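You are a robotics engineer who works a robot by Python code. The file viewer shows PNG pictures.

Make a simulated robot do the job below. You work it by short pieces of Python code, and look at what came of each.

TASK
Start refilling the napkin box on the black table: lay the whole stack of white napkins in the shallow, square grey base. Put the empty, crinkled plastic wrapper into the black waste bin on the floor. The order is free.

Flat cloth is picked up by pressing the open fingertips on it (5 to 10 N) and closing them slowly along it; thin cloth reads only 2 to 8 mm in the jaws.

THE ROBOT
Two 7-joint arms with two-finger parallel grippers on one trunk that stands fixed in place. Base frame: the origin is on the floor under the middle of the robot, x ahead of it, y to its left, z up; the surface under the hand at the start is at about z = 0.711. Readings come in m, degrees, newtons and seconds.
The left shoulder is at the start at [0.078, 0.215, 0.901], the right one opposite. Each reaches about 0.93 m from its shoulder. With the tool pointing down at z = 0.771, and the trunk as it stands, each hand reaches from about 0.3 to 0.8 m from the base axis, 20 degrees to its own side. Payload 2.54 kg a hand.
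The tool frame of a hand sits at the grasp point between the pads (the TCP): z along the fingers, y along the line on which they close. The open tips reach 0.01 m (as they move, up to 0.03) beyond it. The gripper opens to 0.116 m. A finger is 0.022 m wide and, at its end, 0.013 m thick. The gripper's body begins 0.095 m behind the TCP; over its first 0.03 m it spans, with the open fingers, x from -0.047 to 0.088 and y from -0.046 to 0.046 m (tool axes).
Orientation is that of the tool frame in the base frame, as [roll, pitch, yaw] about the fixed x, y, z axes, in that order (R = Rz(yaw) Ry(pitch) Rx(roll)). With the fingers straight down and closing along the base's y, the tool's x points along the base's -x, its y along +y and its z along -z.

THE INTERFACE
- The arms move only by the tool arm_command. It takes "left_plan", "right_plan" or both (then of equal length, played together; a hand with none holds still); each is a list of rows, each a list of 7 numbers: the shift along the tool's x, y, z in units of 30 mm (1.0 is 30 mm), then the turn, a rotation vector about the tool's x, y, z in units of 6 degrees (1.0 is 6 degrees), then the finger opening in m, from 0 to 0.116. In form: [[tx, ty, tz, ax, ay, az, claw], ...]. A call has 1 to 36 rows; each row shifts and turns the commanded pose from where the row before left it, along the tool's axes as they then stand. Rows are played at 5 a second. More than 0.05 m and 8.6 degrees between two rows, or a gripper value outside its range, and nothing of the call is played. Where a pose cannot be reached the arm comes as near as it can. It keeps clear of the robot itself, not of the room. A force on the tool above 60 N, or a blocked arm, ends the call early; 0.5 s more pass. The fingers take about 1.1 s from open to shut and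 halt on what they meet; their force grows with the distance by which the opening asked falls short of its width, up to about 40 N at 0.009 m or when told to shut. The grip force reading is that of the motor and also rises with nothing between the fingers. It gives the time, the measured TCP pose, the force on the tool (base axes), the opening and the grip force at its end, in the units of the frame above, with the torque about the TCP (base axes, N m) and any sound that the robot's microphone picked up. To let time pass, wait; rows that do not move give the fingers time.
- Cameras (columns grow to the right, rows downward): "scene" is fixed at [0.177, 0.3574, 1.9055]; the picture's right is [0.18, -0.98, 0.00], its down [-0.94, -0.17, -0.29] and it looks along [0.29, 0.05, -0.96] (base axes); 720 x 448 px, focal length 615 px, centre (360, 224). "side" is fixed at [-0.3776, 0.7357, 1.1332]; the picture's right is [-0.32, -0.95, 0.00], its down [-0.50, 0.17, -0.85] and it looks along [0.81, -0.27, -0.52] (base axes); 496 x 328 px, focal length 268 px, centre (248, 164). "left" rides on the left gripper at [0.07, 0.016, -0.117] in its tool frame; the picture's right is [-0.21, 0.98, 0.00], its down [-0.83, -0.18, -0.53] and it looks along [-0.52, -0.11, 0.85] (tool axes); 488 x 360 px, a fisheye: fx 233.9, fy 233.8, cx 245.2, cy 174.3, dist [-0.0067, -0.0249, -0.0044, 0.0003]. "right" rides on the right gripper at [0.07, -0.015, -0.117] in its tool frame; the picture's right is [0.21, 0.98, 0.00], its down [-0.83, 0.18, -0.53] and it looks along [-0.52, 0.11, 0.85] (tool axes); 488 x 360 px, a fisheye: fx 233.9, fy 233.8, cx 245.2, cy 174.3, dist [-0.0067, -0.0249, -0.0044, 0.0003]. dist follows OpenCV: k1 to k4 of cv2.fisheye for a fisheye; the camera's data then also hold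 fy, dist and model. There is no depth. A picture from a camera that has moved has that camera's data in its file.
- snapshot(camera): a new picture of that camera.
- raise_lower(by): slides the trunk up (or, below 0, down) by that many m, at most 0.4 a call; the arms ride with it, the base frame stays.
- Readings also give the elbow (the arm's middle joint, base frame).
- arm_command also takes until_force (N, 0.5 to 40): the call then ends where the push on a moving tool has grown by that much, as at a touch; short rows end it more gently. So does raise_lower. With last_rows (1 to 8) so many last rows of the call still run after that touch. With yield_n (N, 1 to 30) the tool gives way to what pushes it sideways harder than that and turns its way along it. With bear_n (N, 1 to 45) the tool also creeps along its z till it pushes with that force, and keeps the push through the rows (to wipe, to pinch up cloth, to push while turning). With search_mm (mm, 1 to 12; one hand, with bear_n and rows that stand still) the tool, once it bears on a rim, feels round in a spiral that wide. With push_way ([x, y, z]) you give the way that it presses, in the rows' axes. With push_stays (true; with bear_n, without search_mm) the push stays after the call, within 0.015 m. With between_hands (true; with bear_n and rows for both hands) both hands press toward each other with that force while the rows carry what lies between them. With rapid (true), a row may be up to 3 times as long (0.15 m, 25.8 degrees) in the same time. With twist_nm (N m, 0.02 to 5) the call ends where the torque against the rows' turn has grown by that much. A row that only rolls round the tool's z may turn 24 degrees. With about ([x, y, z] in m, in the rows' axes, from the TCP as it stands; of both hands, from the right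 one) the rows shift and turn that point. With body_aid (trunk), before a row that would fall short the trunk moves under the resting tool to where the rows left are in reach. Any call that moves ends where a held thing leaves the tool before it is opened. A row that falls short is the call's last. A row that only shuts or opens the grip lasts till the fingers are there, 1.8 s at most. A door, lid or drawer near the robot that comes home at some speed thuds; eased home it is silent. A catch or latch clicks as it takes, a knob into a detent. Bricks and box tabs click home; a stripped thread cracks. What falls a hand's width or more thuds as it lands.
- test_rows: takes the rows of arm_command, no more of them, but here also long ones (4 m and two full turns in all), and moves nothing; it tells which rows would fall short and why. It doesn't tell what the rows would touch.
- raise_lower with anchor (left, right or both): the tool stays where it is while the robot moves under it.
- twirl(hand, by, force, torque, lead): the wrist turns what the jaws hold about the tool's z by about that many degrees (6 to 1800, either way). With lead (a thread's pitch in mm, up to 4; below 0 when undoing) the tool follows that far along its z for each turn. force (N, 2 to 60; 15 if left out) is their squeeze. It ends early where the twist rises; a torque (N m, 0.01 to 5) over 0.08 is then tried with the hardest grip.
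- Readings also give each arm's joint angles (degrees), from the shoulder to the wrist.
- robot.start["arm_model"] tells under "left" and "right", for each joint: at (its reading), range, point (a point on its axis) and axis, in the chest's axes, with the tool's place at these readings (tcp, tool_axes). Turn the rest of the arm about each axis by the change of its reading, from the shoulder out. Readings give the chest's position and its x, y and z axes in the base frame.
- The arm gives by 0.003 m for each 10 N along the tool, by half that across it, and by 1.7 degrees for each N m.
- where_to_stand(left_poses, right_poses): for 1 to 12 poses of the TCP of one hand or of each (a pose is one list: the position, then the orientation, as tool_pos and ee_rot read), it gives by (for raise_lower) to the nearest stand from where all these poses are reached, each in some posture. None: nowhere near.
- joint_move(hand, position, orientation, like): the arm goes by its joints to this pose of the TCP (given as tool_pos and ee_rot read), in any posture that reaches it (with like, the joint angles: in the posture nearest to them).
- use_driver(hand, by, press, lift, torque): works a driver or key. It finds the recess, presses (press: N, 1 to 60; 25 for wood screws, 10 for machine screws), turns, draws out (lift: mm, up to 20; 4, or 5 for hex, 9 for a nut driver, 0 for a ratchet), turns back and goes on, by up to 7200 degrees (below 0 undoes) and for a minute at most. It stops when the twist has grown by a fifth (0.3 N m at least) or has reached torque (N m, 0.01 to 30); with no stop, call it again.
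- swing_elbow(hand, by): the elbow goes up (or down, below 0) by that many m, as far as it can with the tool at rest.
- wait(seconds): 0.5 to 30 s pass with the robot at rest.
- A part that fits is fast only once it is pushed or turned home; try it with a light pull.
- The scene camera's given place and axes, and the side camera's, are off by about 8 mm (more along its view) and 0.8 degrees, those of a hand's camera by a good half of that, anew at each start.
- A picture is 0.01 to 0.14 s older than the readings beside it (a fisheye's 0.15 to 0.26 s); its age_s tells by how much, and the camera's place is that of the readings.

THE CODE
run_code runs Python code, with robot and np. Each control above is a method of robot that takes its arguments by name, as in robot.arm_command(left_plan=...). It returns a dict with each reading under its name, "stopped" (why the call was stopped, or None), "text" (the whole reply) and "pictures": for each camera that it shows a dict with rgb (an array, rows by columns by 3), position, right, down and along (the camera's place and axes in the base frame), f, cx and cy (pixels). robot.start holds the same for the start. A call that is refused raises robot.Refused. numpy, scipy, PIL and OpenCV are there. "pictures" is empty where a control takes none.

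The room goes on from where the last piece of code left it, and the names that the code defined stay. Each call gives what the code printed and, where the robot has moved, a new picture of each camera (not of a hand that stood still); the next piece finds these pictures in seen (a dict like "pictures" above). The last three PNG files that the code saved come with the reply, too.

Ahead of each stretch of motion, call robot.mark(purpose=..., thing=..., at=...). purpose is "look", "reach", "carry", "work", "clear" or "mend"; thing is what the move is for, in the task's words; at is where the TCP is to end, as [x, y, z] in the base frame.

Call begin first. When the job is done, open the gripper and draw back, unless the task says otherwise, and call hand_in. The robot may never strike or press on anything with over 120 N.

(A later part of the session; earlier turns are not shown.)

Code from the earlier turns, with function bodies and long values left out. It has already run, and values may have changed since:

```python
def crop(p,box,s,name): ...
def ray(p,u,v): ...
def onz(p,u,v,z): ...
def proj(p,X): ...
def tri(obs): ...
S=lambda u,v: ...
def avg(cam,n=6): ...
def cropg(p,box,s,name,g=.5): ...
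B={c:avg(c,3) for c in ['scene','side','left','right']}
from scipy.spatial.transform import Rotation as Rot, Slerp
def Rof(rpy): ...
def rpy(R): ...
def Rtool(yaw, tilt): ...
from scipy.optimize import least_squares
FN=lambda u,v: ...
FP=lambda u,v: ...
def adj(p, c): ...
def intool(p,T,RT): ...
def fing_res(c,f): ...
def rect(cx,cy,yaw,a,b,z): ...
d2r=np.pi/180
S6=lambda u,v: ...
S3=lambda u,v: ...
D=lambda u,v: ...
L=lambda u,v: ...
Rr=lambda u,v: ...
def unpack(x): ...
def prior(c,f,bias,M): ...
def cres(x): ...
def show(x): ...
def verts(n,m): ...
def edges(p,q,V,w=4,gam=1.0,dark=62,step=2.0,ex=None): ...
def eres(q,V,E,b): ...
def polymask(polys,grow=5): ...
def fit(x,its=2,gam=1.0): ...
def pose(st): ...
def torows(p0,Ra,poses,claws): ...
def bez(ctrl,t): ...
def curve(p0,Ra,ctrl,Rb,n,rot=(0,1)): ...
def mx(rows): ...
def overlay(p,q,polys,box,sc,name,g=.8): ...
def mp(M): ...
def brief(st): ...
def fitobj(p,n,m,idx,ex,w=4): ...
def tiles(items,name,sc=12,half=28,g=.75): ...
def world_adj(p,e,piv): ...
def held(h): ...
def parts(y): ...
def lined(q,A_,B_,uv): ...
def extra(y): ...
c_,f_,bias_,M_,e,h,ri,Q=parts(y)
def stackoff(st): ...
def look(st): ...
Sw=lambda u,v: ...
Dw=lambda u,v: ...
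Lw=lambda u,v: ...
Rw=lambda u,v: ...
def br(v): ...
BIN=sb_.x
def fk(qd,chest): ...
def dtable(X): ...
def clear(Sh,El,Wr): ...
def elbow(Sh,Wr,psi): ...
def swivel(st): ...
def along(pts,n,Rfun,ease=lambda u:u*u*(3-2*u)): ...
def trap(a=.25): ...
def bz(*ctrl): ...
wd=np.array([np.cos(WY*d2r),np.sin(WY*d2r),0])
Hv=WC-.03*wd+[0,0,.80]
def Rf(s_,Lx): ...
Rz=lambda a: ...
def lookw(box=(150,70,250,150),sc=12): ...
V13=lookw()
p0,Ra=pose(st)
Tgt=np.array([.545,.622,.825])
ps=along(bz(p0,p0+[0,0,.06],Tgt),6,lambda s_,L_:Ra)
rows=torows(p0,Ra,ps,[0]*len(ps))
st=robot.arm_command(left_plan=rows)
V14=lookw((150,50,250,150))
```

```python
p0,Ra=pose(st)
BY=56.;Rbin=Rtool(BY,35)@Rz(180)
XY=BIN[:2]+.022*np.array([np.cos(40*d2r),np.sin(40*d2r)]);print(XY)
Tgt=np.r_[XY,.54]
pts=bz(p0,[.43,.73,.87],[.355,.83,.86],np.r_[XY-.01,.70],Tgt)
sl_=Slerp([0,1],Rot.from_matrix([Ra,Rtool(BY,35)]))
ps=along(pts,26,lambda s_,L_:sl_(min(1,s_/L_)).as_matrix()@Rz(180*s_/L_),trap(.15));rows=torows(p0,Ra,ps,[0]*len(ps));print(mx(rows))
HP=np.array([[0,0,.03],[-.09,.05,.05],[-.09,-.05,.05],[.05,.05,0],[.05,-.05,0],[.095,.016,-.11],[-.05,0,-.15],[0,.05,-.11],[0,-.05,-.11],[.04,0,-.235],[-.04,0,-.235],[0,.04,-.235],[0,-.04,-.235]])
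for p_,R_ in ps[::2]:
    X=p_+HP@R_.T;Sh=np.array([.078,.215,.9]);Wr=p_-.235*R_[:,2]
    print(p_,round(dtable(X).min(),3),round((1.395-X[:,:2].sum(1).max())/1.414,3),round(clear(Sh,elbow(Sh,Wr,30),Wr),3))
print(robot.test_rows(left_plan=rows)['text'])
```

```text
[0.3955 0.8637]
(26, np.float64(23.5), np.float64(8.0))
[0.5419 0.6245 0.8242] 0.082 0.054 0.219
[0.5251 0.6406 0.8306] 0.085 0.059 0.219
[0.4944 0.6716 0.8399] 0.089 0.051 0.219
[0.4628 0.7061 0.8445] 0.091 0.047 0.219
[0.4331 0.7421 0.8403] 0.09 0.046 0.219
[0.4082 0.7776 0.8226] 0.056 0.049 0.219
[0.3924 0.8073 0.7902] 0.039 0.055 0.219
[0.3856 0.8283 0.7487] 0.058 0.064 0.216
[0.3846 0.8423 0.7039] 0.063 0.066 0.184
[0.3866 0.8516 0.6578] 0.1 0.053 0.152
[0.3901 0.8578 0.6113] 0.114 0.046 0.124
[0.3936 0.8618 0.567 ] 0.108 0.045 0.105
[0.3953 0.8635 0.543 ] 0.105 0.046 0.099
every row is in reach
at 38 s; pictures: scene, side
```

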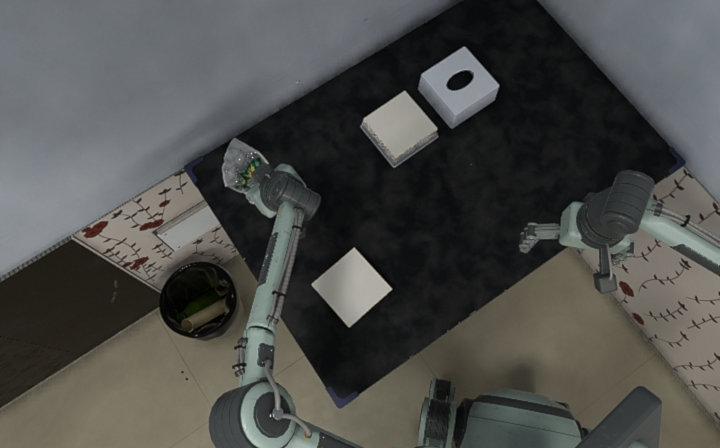

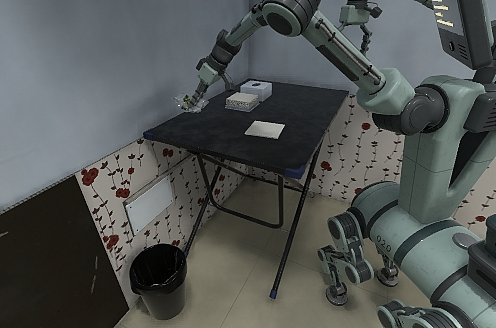

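```python
robot.mark(purpose='carry',thing='empty, crinkled plastic wrapper',at=[*XY.tolist(),.28])
st=robot.arm_command(left_plan=rows);print(st['text']);print(swivel(st))
V15={k:avg(k,4) for k in ('left','side','scene')}
cropg(V15['left'],(0,0,488,360),3,'a.png',.6);cropg(V15['side'],(100,40,480,328),4,'b.png',.7);cropg(V15['scene'],(120,200,400,448),5,'c.png',.7)
```

```text
time_s: 43.1
left_tool_pos: [0.3958, 0.8635, 0.5364]
left_ee_rot: [179.8, -35.0, 56.3]
left_contact_force: [-0.3, 0.5, -0.6]
left_moment: [-0.01, 0.0, 0.02]
left_width: 0.0018
left_finger_force: 23.8
left_joint angles: [22.0, 91.6, -58.4, 61.4, 85.9, -28.4, -140.4]
left_elbow: [0.0889, 0.5636, 0.8972]
right_tool_pos: [0.4737, 0.0829, 0.9556]
right_ee_rot: [179.8, 0.0, -179.9]
right_contact_force: [0.2, 0.5, -0.8]
right_moment: [-0.01, 0.01, 0.0]
right_width: 0.1163
right_finger_force: 0.0
right_joint angles: [123.1, 5.2, -85.3, 74.2, 120.6, -105.1, 74.5]
right_elbow: [0.3714, -0.2267, 1.0915]
left joints allow a turn about the tool's z of: [30.0, -310.0]
trunk travel left (down, up): [-0.137, 0.152]
chest position: [0.0477, 0.0003, 0.8996]
chest axes: [[1.0, 0.0, 0.0], [0.0, 1.0, -0.0001], [0.0, 0.0001, 1.0]]
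(np.float64(56.9), np.float64(0.614), np.float64(0.098))
at 43 s; pictures: scene, left, side, a.png, b.png, c.png
```

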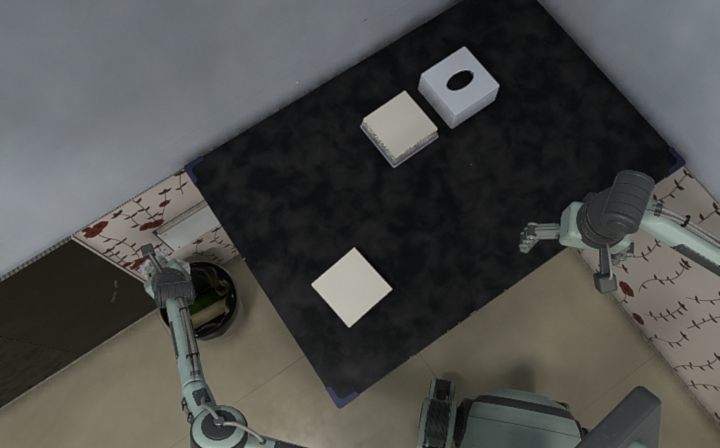

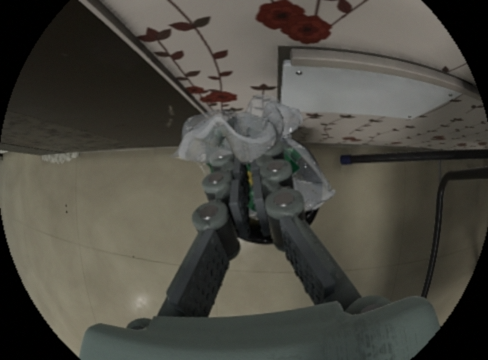

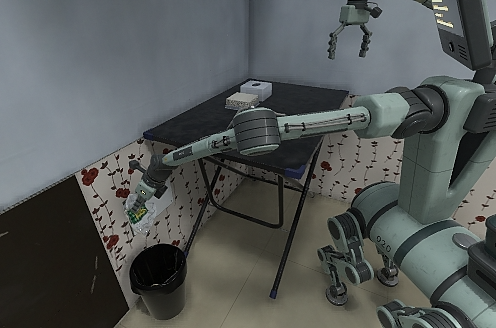

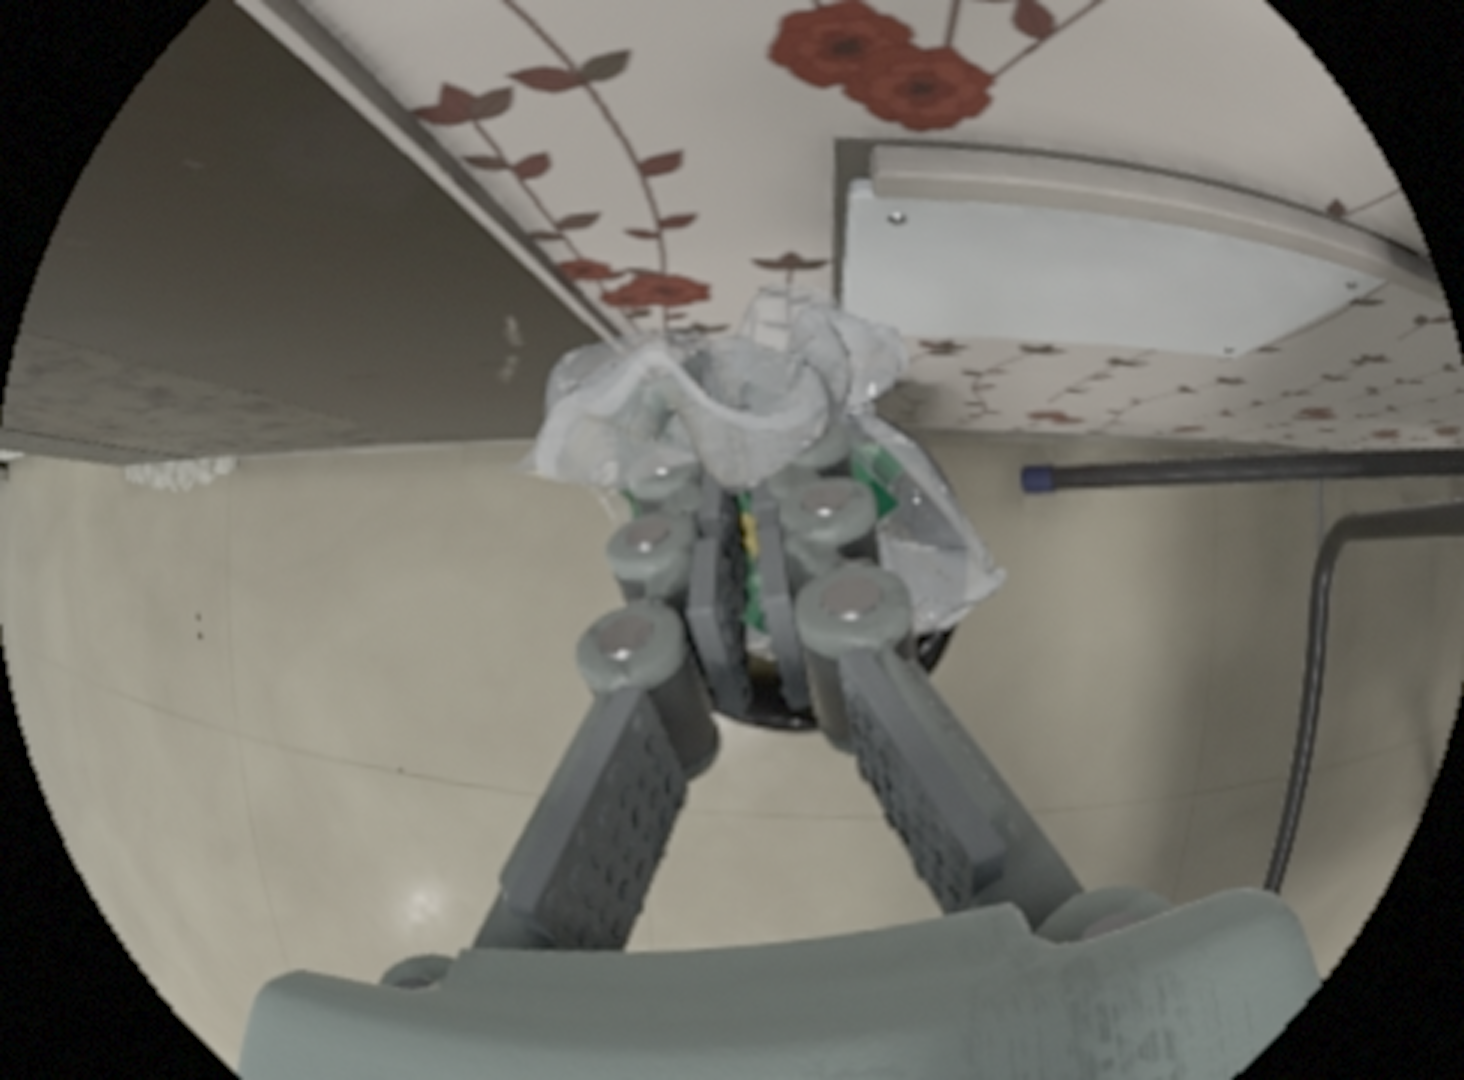

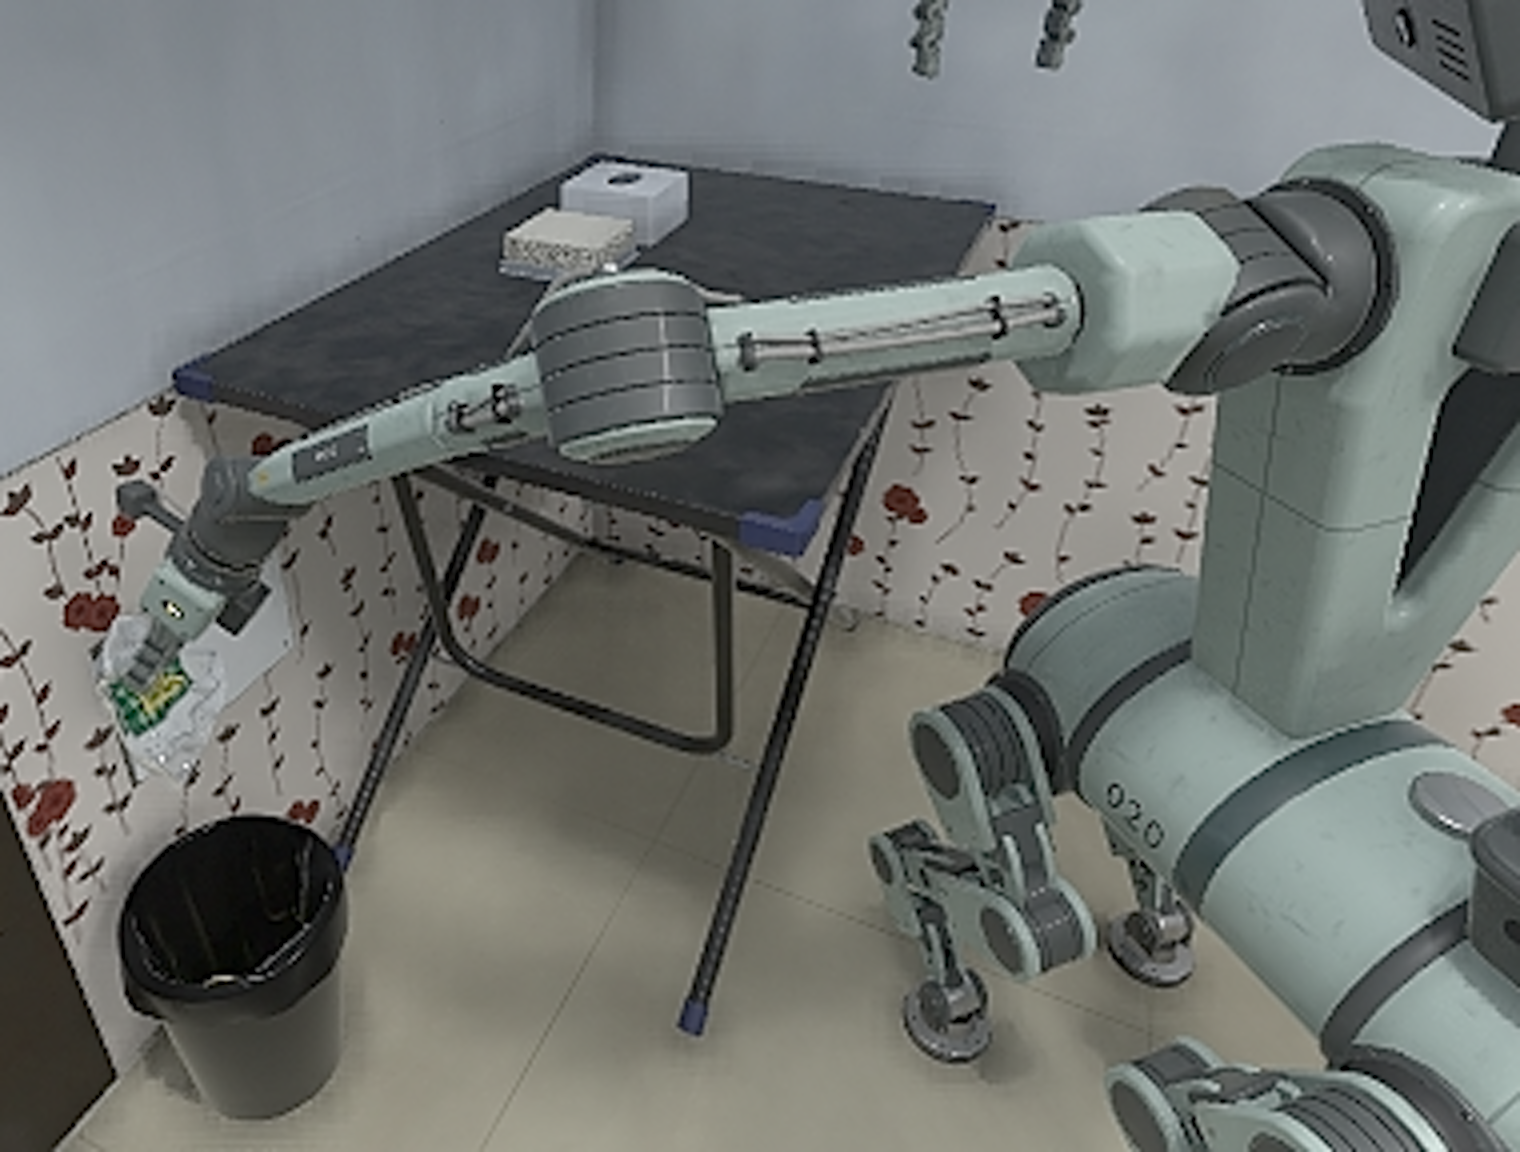

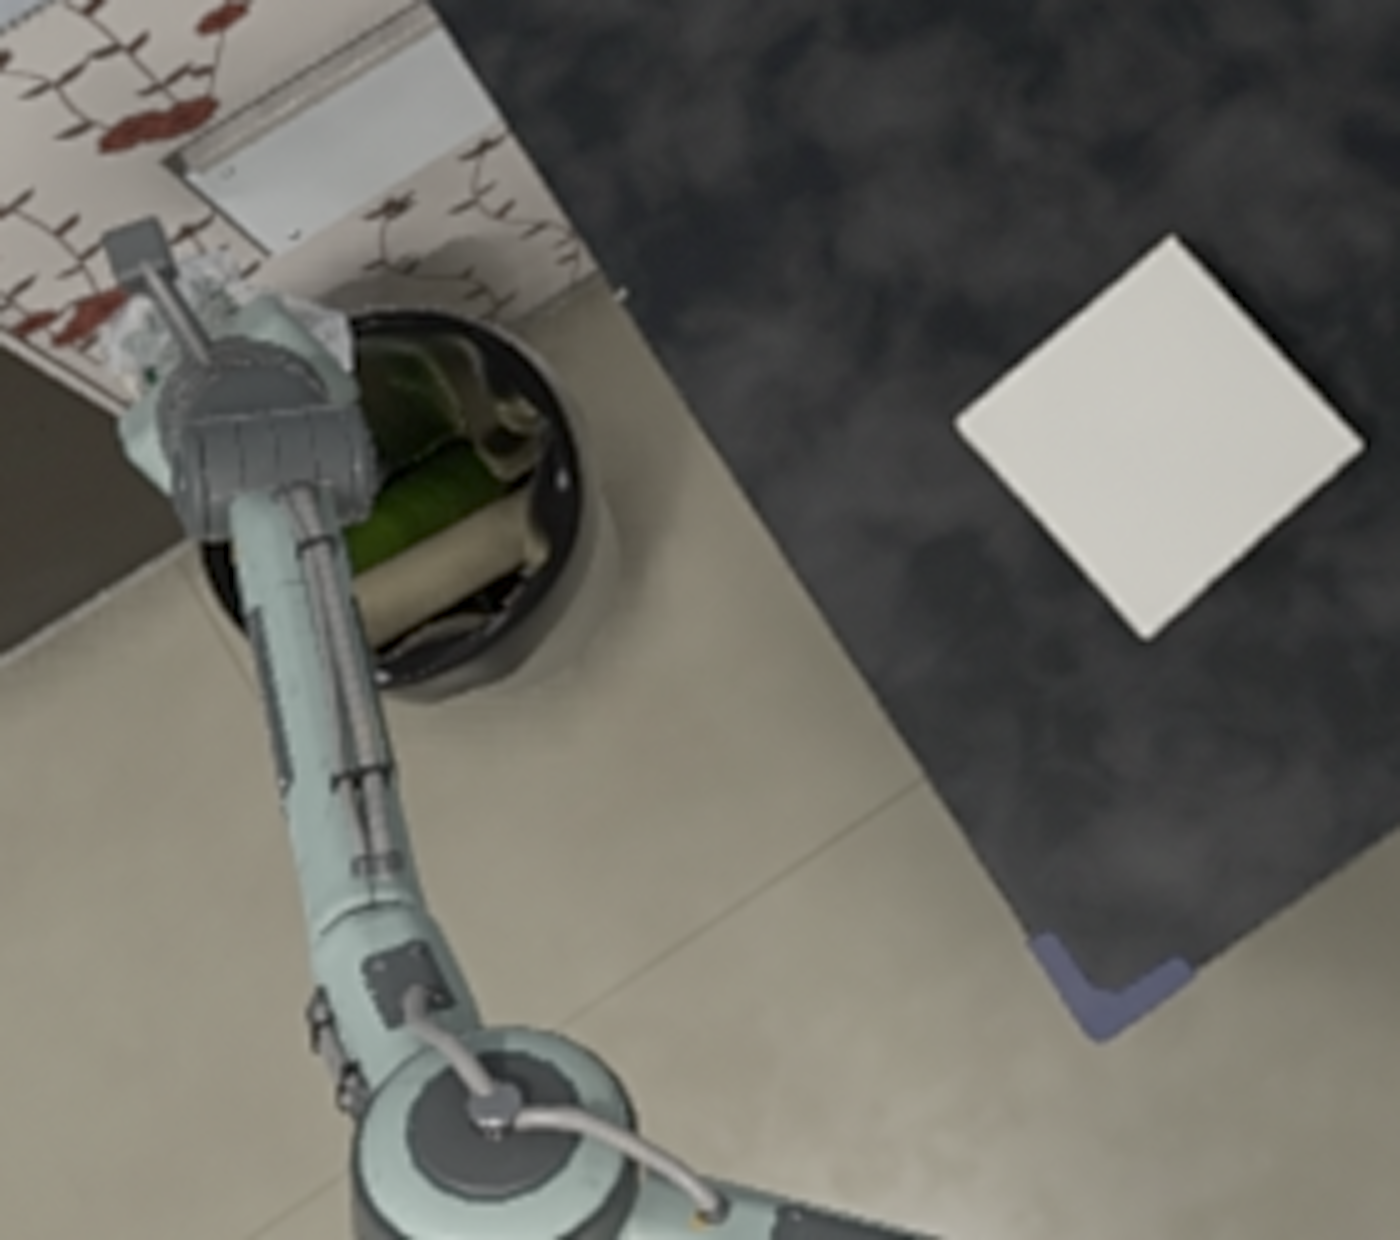

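```python
def ik(pT,RT_,psi,chest,q0):
    def rs(q):
        pp,Rt=fk(q,chest);Sh,El,Wr=pp[1],pp[3],pp[5];d=(Wr-Sh)/np.linalg.norm(Wr-Sh);lf=np.cross([0,0,1],d);lf/=np.linalg.norm(lf);upv=np.cross(d,lf)
        return np.r_[(pp[7]-pT)*1000,np.degrees(Rot.from_matrix(RT_.T@Rt).as_rotvec())*3,np.degrees(np.arctan2((El-Sh)@lf,(El-Sh)@upv))-psi]
    s=least_squares(rs,q0);pp,_=fk(s.x,chest);return s.x,round(s.cost,1),round(clear(pp[1],pp[3],pp[5]),3)
ch=np.array(st['chest position'])-[0,0,.13]
for hd,ln,z in[(56,35,.29),(56,35,.27),(56,40,.27),(56,45,.27),(64,40,.27),(64,45,.27),(64,45,.25)]:
    for psi in(40,57):
        q,co,cl_=ik(np.r_[XY-.004,z],Rtool(hd,ln)@Rz(180),psi,ch,st['left_joint angles']);print(hd,ln,z,psi,q.round(0),co,cl_)
circ=lambda r,z:np.array([[BIN[0]+r*np.cos(a),BIN[1]+r*np.sin(a),z] for a in np.linspace(0,2*np.pi,36,endpoint=False)])
overlay(V15['left'],adj(V15['left'],c_['left']),[(circ(.105,.25),(255,0,0))],(150,80,370,280),6,'a.png',.6)
p0,Ra=pose(st)
ax_=[(np.array([p0+.025*Ra[:,2],p0-.18*Ra[:,2]]),(0,255,0)),(circ(.105,.25),(255,0,0))]
overlay(V15['side'],Q[1],ax_,(110,140,210,328),7,'b.png',.7)
overlay(B['left'],Q[2],[(circ(.105,.25),(255,0,0))],(305,5,380,75),10,'c.png',.5)
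```

```text
56 35 0.29 40 [  49.   77. -104.   46.  103.  -14. -146.] 0.0 0.021
56 35 0.29 57 [  20.   77.  -60.   46.   86.  -21. -145.] 0.0 0.032
56 35 0.27 40 [  43.   74.  -98.   42.  108.  -13. -152.] 0.0 0.013
56 35 0.27 57 [  22.   73.  -62.   42.   89.  -19. -149.] 0.0 0.026
56 40 0.27 40 [  39.   75.  -95.   46.   72.   -9. -117.] 0.0 0.019
56 40 0.27 57 [  15.   74.  -56.   46.   67.  -15. -128.] 0.0 0.033
56 45 0.27 40 [ 34.  76. -90.  49.  21. -10. -67.] 0.0 0.023
56 45 0.27 57 [  9.  73. -51.  49.  37. -13. -99.] 0.0 0.038
64 40 0.27 40 [  45.   74. -101.   47.   60.  -15.  -98.] 0.0 0.013
64 40 0.27 57 [  21.   73.  -63.   47.   56.  -21. -109.] 0.0 0.027
64 45 0.27 40 [ 41.  75. -98.  49.  32. -17. -70.] 0.0 0.016
64 45 0.27 57 [ 16.  73. -59.  49.  34. -21. -89.] 0.0 0.031
64 45 0.25 40 [ 37.  71. -94.  44.  32. -15. -70.] 0.0 0.011
64 45 0.25 57 [ 18.  70. -61.  44.  34. -19. -89.] 0.0 0.025
at 43 s; pictures: a.png, b.png, c.png
```

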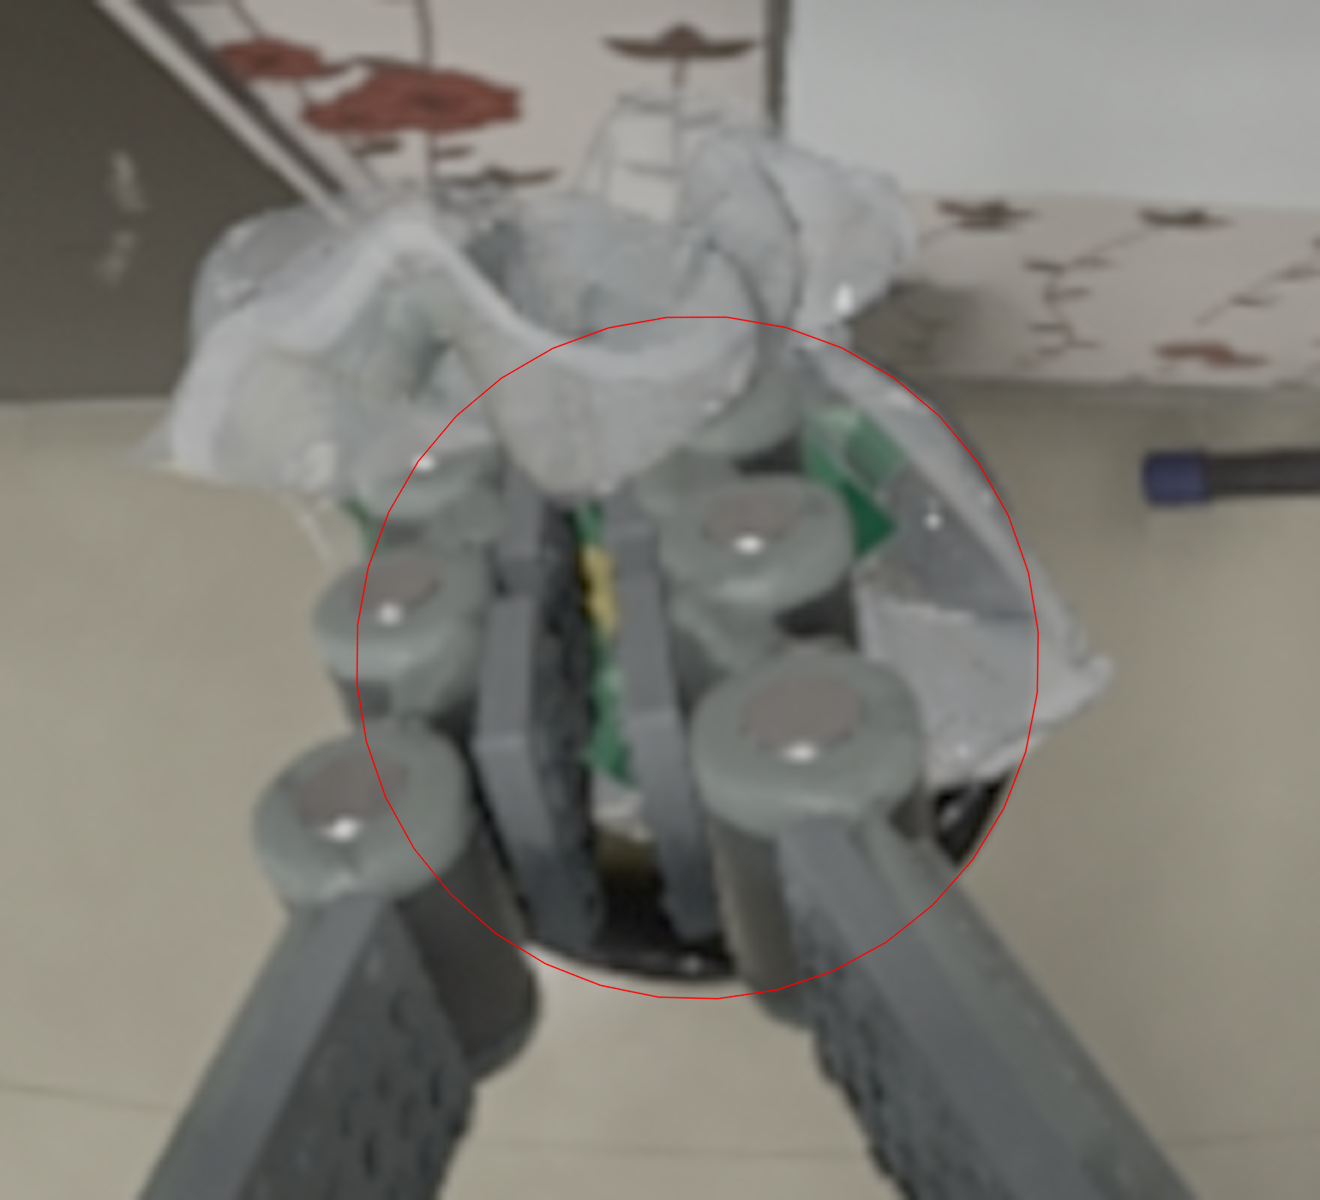

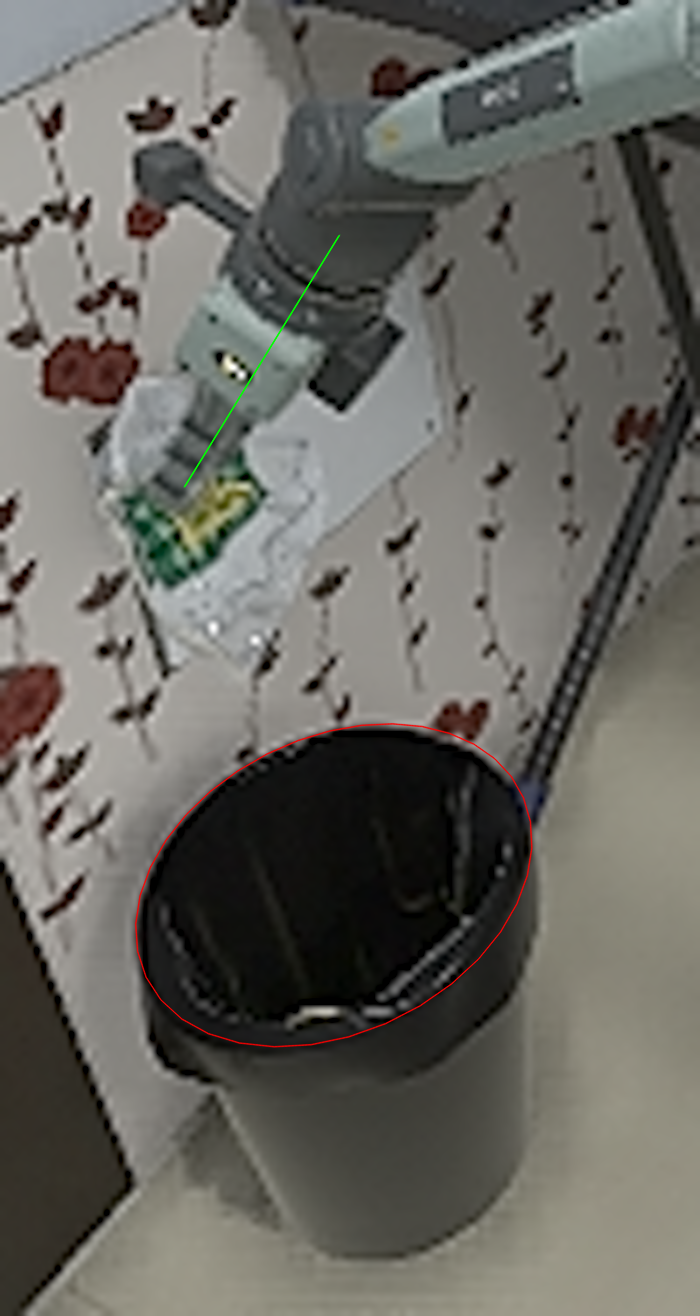

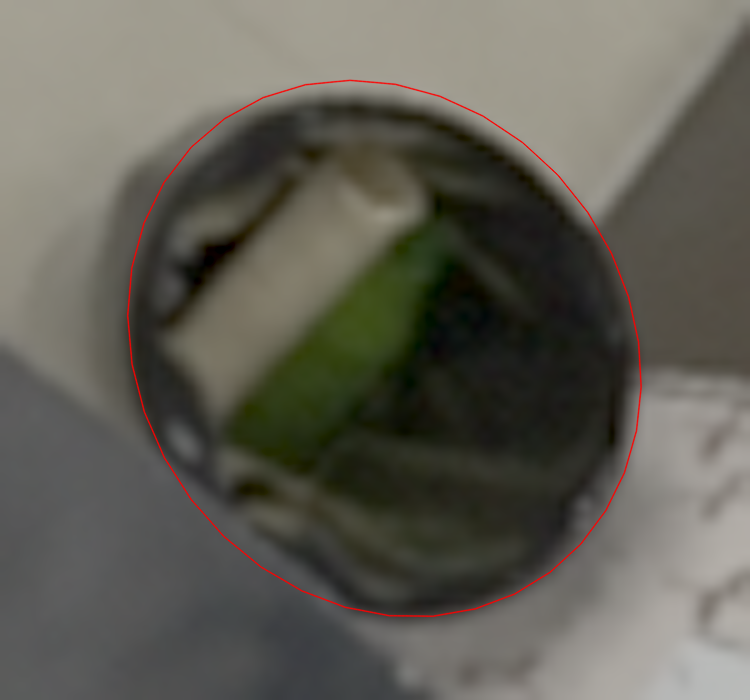

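```python
XY2=np.array([.393,.861])
robot.mark(purpose='carry',thing='empty, crinkled plastic wrapper',at=[*XY2.tolist(),.27])
st=robot.raise_lower(by=-.13);print(st['text']);print(swivel(st))
p0,Ra=pose(st);Rfin=Rtool(56,40)@Rz(180)
ps=curve(p0,Ra,[np.r_[XY2,.27]],Rfin,8,(0,.7));print(robot.test_rows(left_plan=torows(p0,Ra,ps,[0]*8))['text'])
```

```text
time_s: 45.3
left_tool_pos: [0.3965, 0.8642, 0.409]
left_ee_rot: [179.9, -35.1, 55.9]
left_contact_force: [-0.4, 0.2, 0.1]
left_moment: [0.03, -0.03, -0.01]
left_width: 0.0018
left_finger_force: 24.3
left_joint angles: [22.6, 91.7, -59.0, 61.4, 86.3, -28.4, -141.1]
left_elbow: [0.0882, 0.5627, 0.7689]
right_tool_pos: [0.4751, 0.0822, 0.8255]
right_ee_rot: [179.8, 0.0, -179.9]
right_contact_force: [0.3, -0.3, 0.2]
right_moment: [-0.02, -0.01, 0.0]
right_width: 0.1163
right_finger_force: 0.0
right_joint angles: [123.1, 5.2, -85.4, 74.2, 120.6, -105.0, 74.4]
right_elbow: [0.3693, -0.226, 0.9607]
trunk travel left (down, up): [-0.007, 0.282]
chest position: [0.0479, 0.0007, 0.7699]
chest axes: [[1.0, 0.0, 0.0], [0.0, 1.0, 0.0], [0.0, 0.0, 1.0]]
(np.float64(56.8), np.float64(0.614), np.float64(0.065))
every row is in reach
at 45 s; pictures: scene, right, left, side
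```

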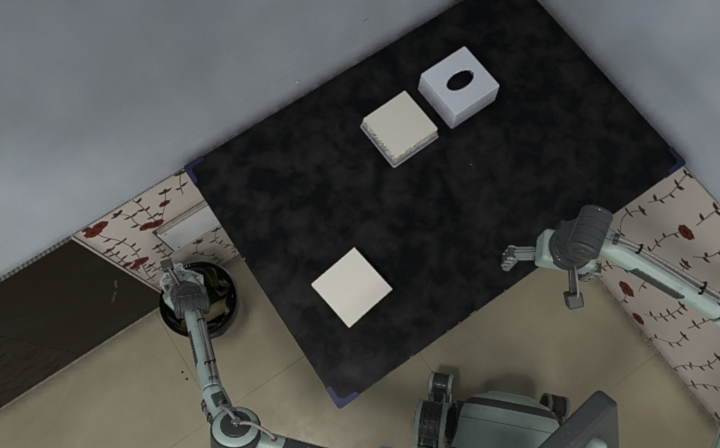

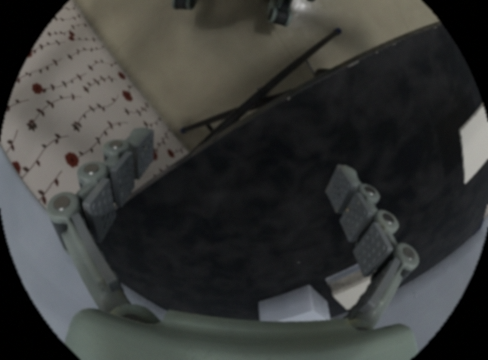

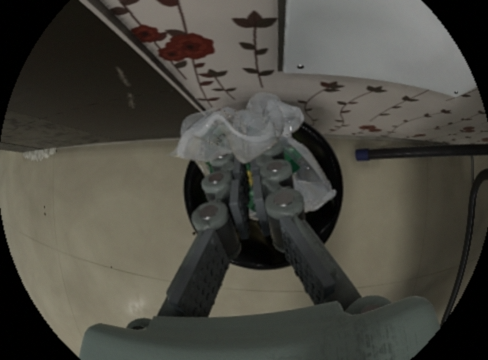

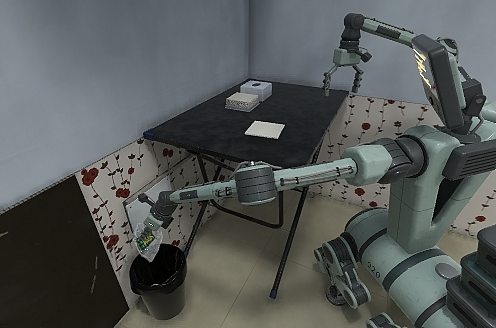

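```python
q=adj(seen['left'],c_['left'])
rp=np.array([onz(q,u,v,.245)[:2] for u,v in[(184,188),(190,162),(245,268),(270,270),(328,238),(343,195),(334,158),(310,127)]])
sb2=least_squares(lambda v:np.linalg.norm(rp-v[:2],axis=1)-v[2],[.38,.85,.1]);print(sb2.x)
assert np.linalg.norm(sb2.x[:2]-BIN[:2])<.012
ps=curve(p0,Ra,[np.r_[XY2,.305]],Rfin,7)
st=robot.arm_command(left_plan=torows(p0,Ra,ps,[0]*7));brief(st);sw=swivel(st);print(sw,st['left_joint angles'],st['left_elbow'])
p0,Ra=pose(st)
for z in(.27,.255,.24): print(z,ik(np.r_[XY2,z],Rfin,sw[0],np.array(st['chest position']),st['left_joint angles']))
V16={k:avg(k,4) for k in ('left','side','scene')}
cropg(V16['left'],(0,0,488,360),3,'a.png',.6);cropg(V16['side'],(100,130,400,328),5,'b.png',.7);cropg(V16['scene'],(120,200,400,448),5,'c.png',.7)
```

```text
[0.3799 0.8495 0.106 ]
{'stopped': None, 'time_s': 47.1, 'left_tool_pos': [0.3946, 0.8621, 0.3048], 'left_ee_rot': [180.0, -39.9, 56.1], 'left_contact_force': [-0.2, 0.8, -0.2], 'left_moment': [0.01, -0.03, 0.02], 'left_width': 0.0018, 'left_finger_force': 24.0} []
(np.float64(53.4), np.float64(0.638), np.float64(0.039)) [18.4, 79.4, -61.9, 51.7, 67.3, -16.1, -123.7] [0.1136, 0.5571, 0.6956]
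0.27 (array([  20.203 ,   74.0941,  -64.5497,   45.0908,   69.8371,  -13.5532,
       -127.2135]), np.float64(0.0), np.float64(0.029))
0.255 (array([  21.3124,   71.3522,  -65.9393,   41.1247,   73.8887,  -12.3328,
       -131.7186]), np.float64(0.0), np.float64(0.024))
0.24 (array([  22.4577,   68.3195,  -67.3061,   36.4932,   80.6447,  -11.1411,
       -138.9249]), np.float64(0.0), np.float64(0.019))
at 47 s; pictures: scene, left, side, a.png, b.png, c.png
```

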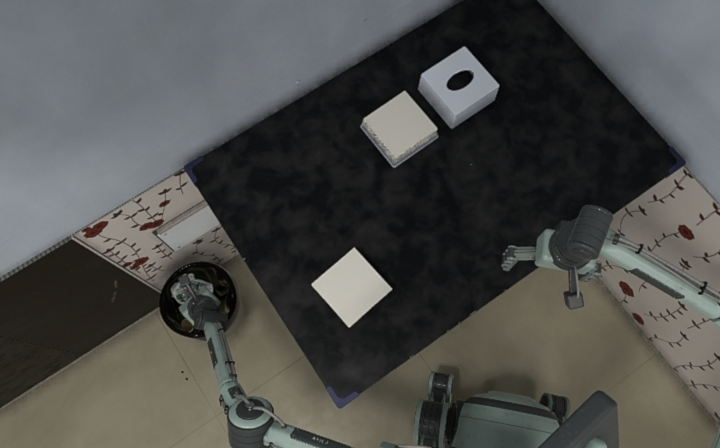

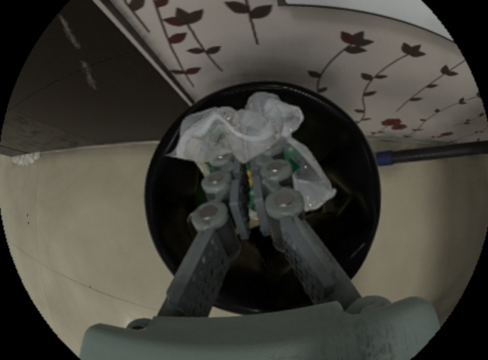

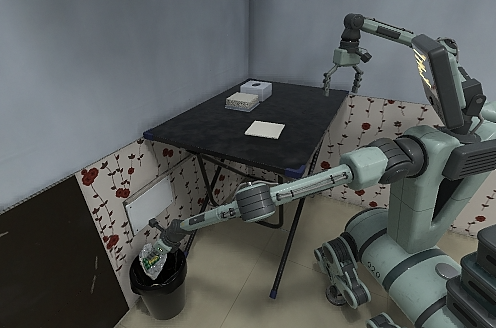

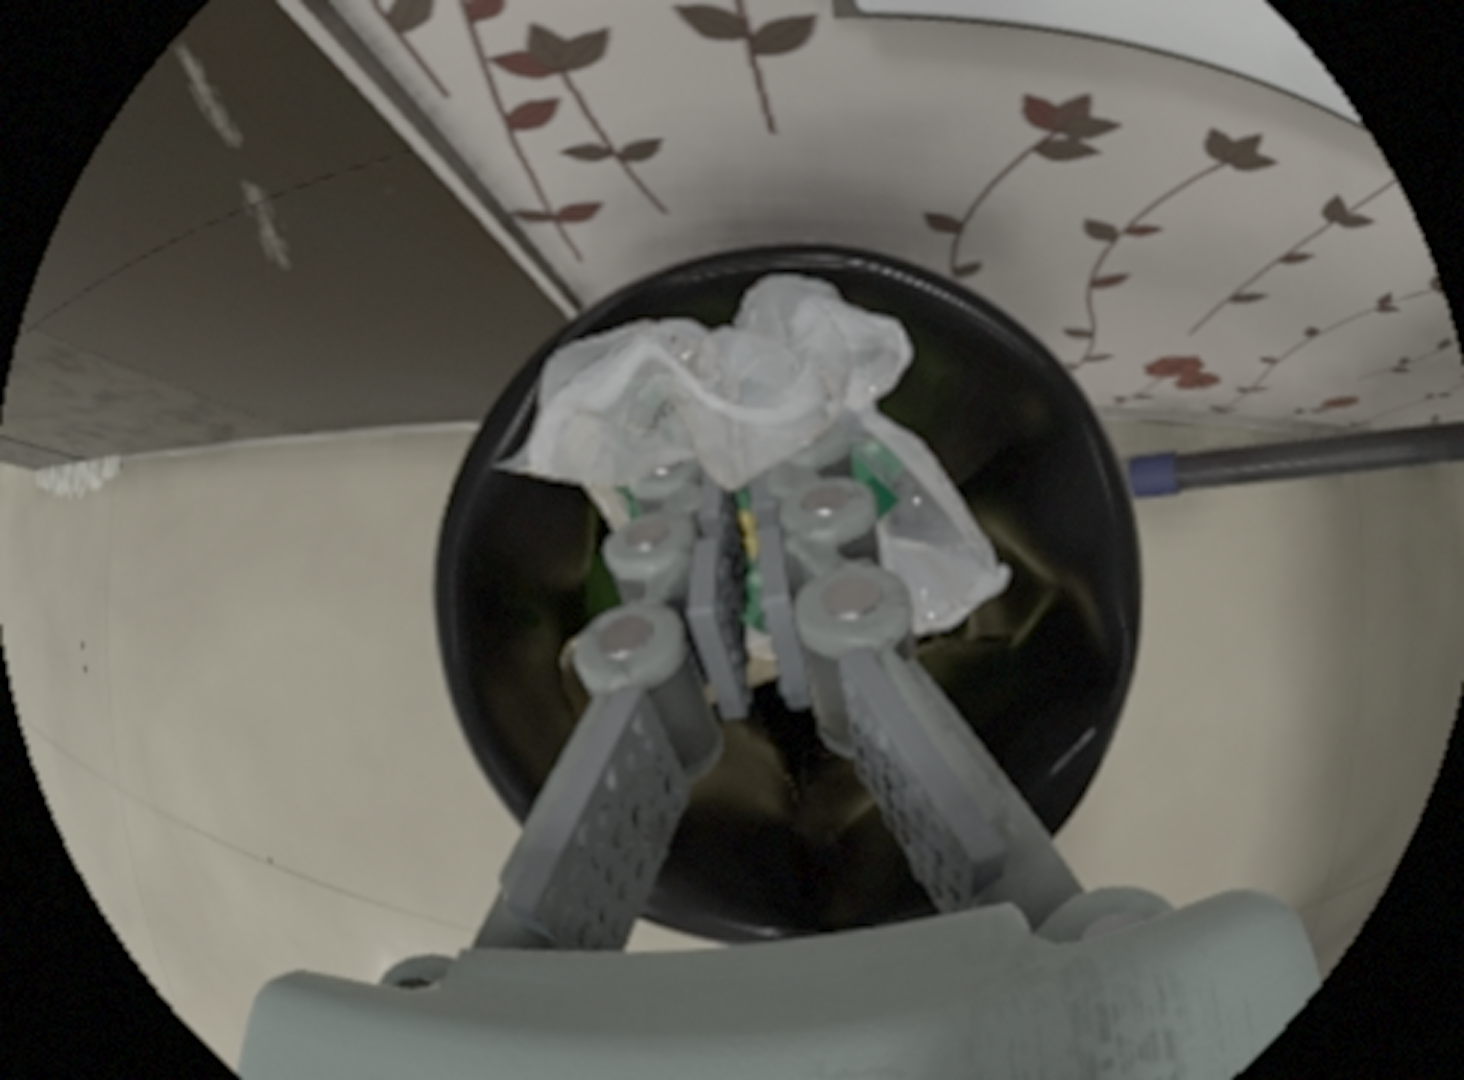

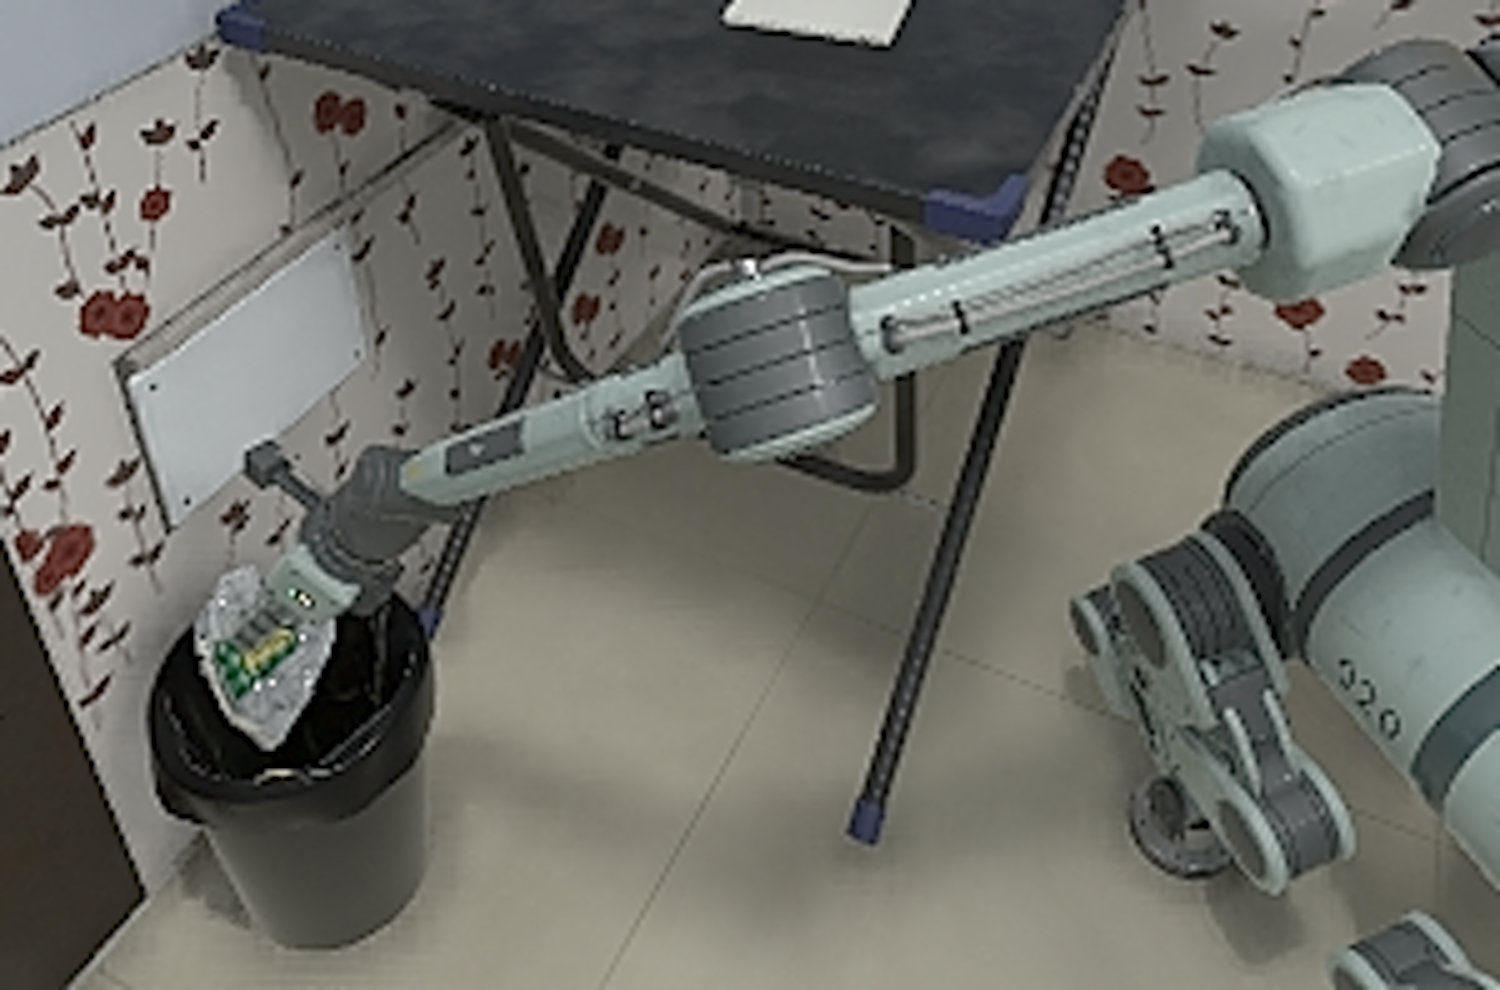

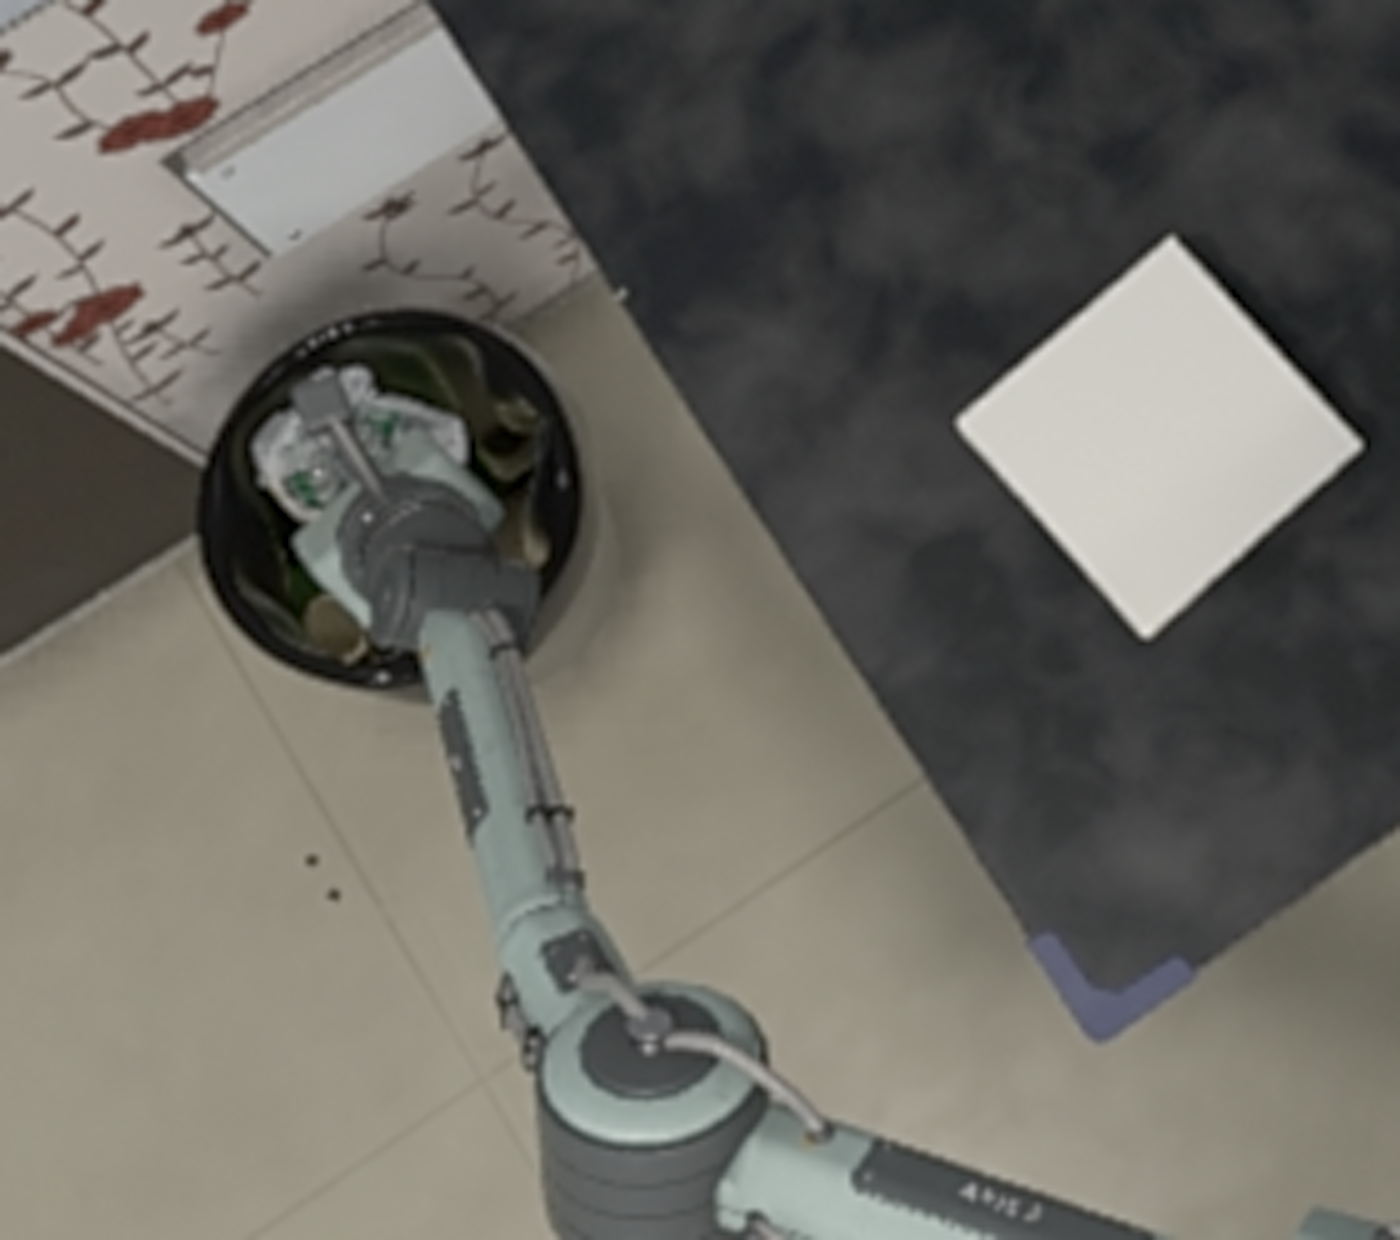

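```python
p0,Ra=pose(st)
Tgt=np.array([.391,.858,.262])
robot.mark(purpose='carry',thing='empty, crinkled plastic wrapper',at=Tgt.tolist())
ps=curve(p0,Ra,[Tgt],Ra,5)
st=robot.arm_command(left_plan=torows(p0,Ra,ps,[0]*5));brief(st);print(swivel(st))
if not st['stopped']:
    robot.mark(purpose='clear',thing='empty, crinkled plastic wrapper',at=Tgt.tolist())
    st=robot.arm_command(left_plan=[[0,0,0,0,0,0,w] for w in(.025,.05,.075,.1,.1,.1)]);brief(st)
V17={k:avg(k,4) for k in ('left','side','scene')}
cropg(V17['left'],(0,0,488,360),3,'a.png',.6);cropg(V17['side'],(110,200,230,328),9,'b.png',.7);cropg(V17['scene'],(145,245,255,350),10,'c.png',.6)
```

```text
{'stopped': None, 'time_s': 48.4, 'left_tool_pos': [0.3907, 0.8566, 0.2598], 'left_ee_rot': [180.0, -39.9, 56.0], 'left_contact_force': [0.3, -0.2, 0.0], 'left_moment': [0.02, 0.0, 0.02], 'left_width': 0.0018, 'left_finger_force': 24.9} []
(np.float64(54.2), np.float64(0.654), np.float64(0.029))
{'stopped': None, 'time_s': 51.8, 'left_tool_pos': [0.3907, 0.8568, 0.2602], 'left_ee_rot': [180.0, -39.9, 56.0], 'left_contact_force': [-0.1, -0.2, 0.8], 'left_moment': [-0.01, -0.01, -0.03], 'left_width': 0.0997, 'left_finger_force': 0.1} []
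at 52 s; pictures: scene, left, side, a.png, b.png, c.png
```

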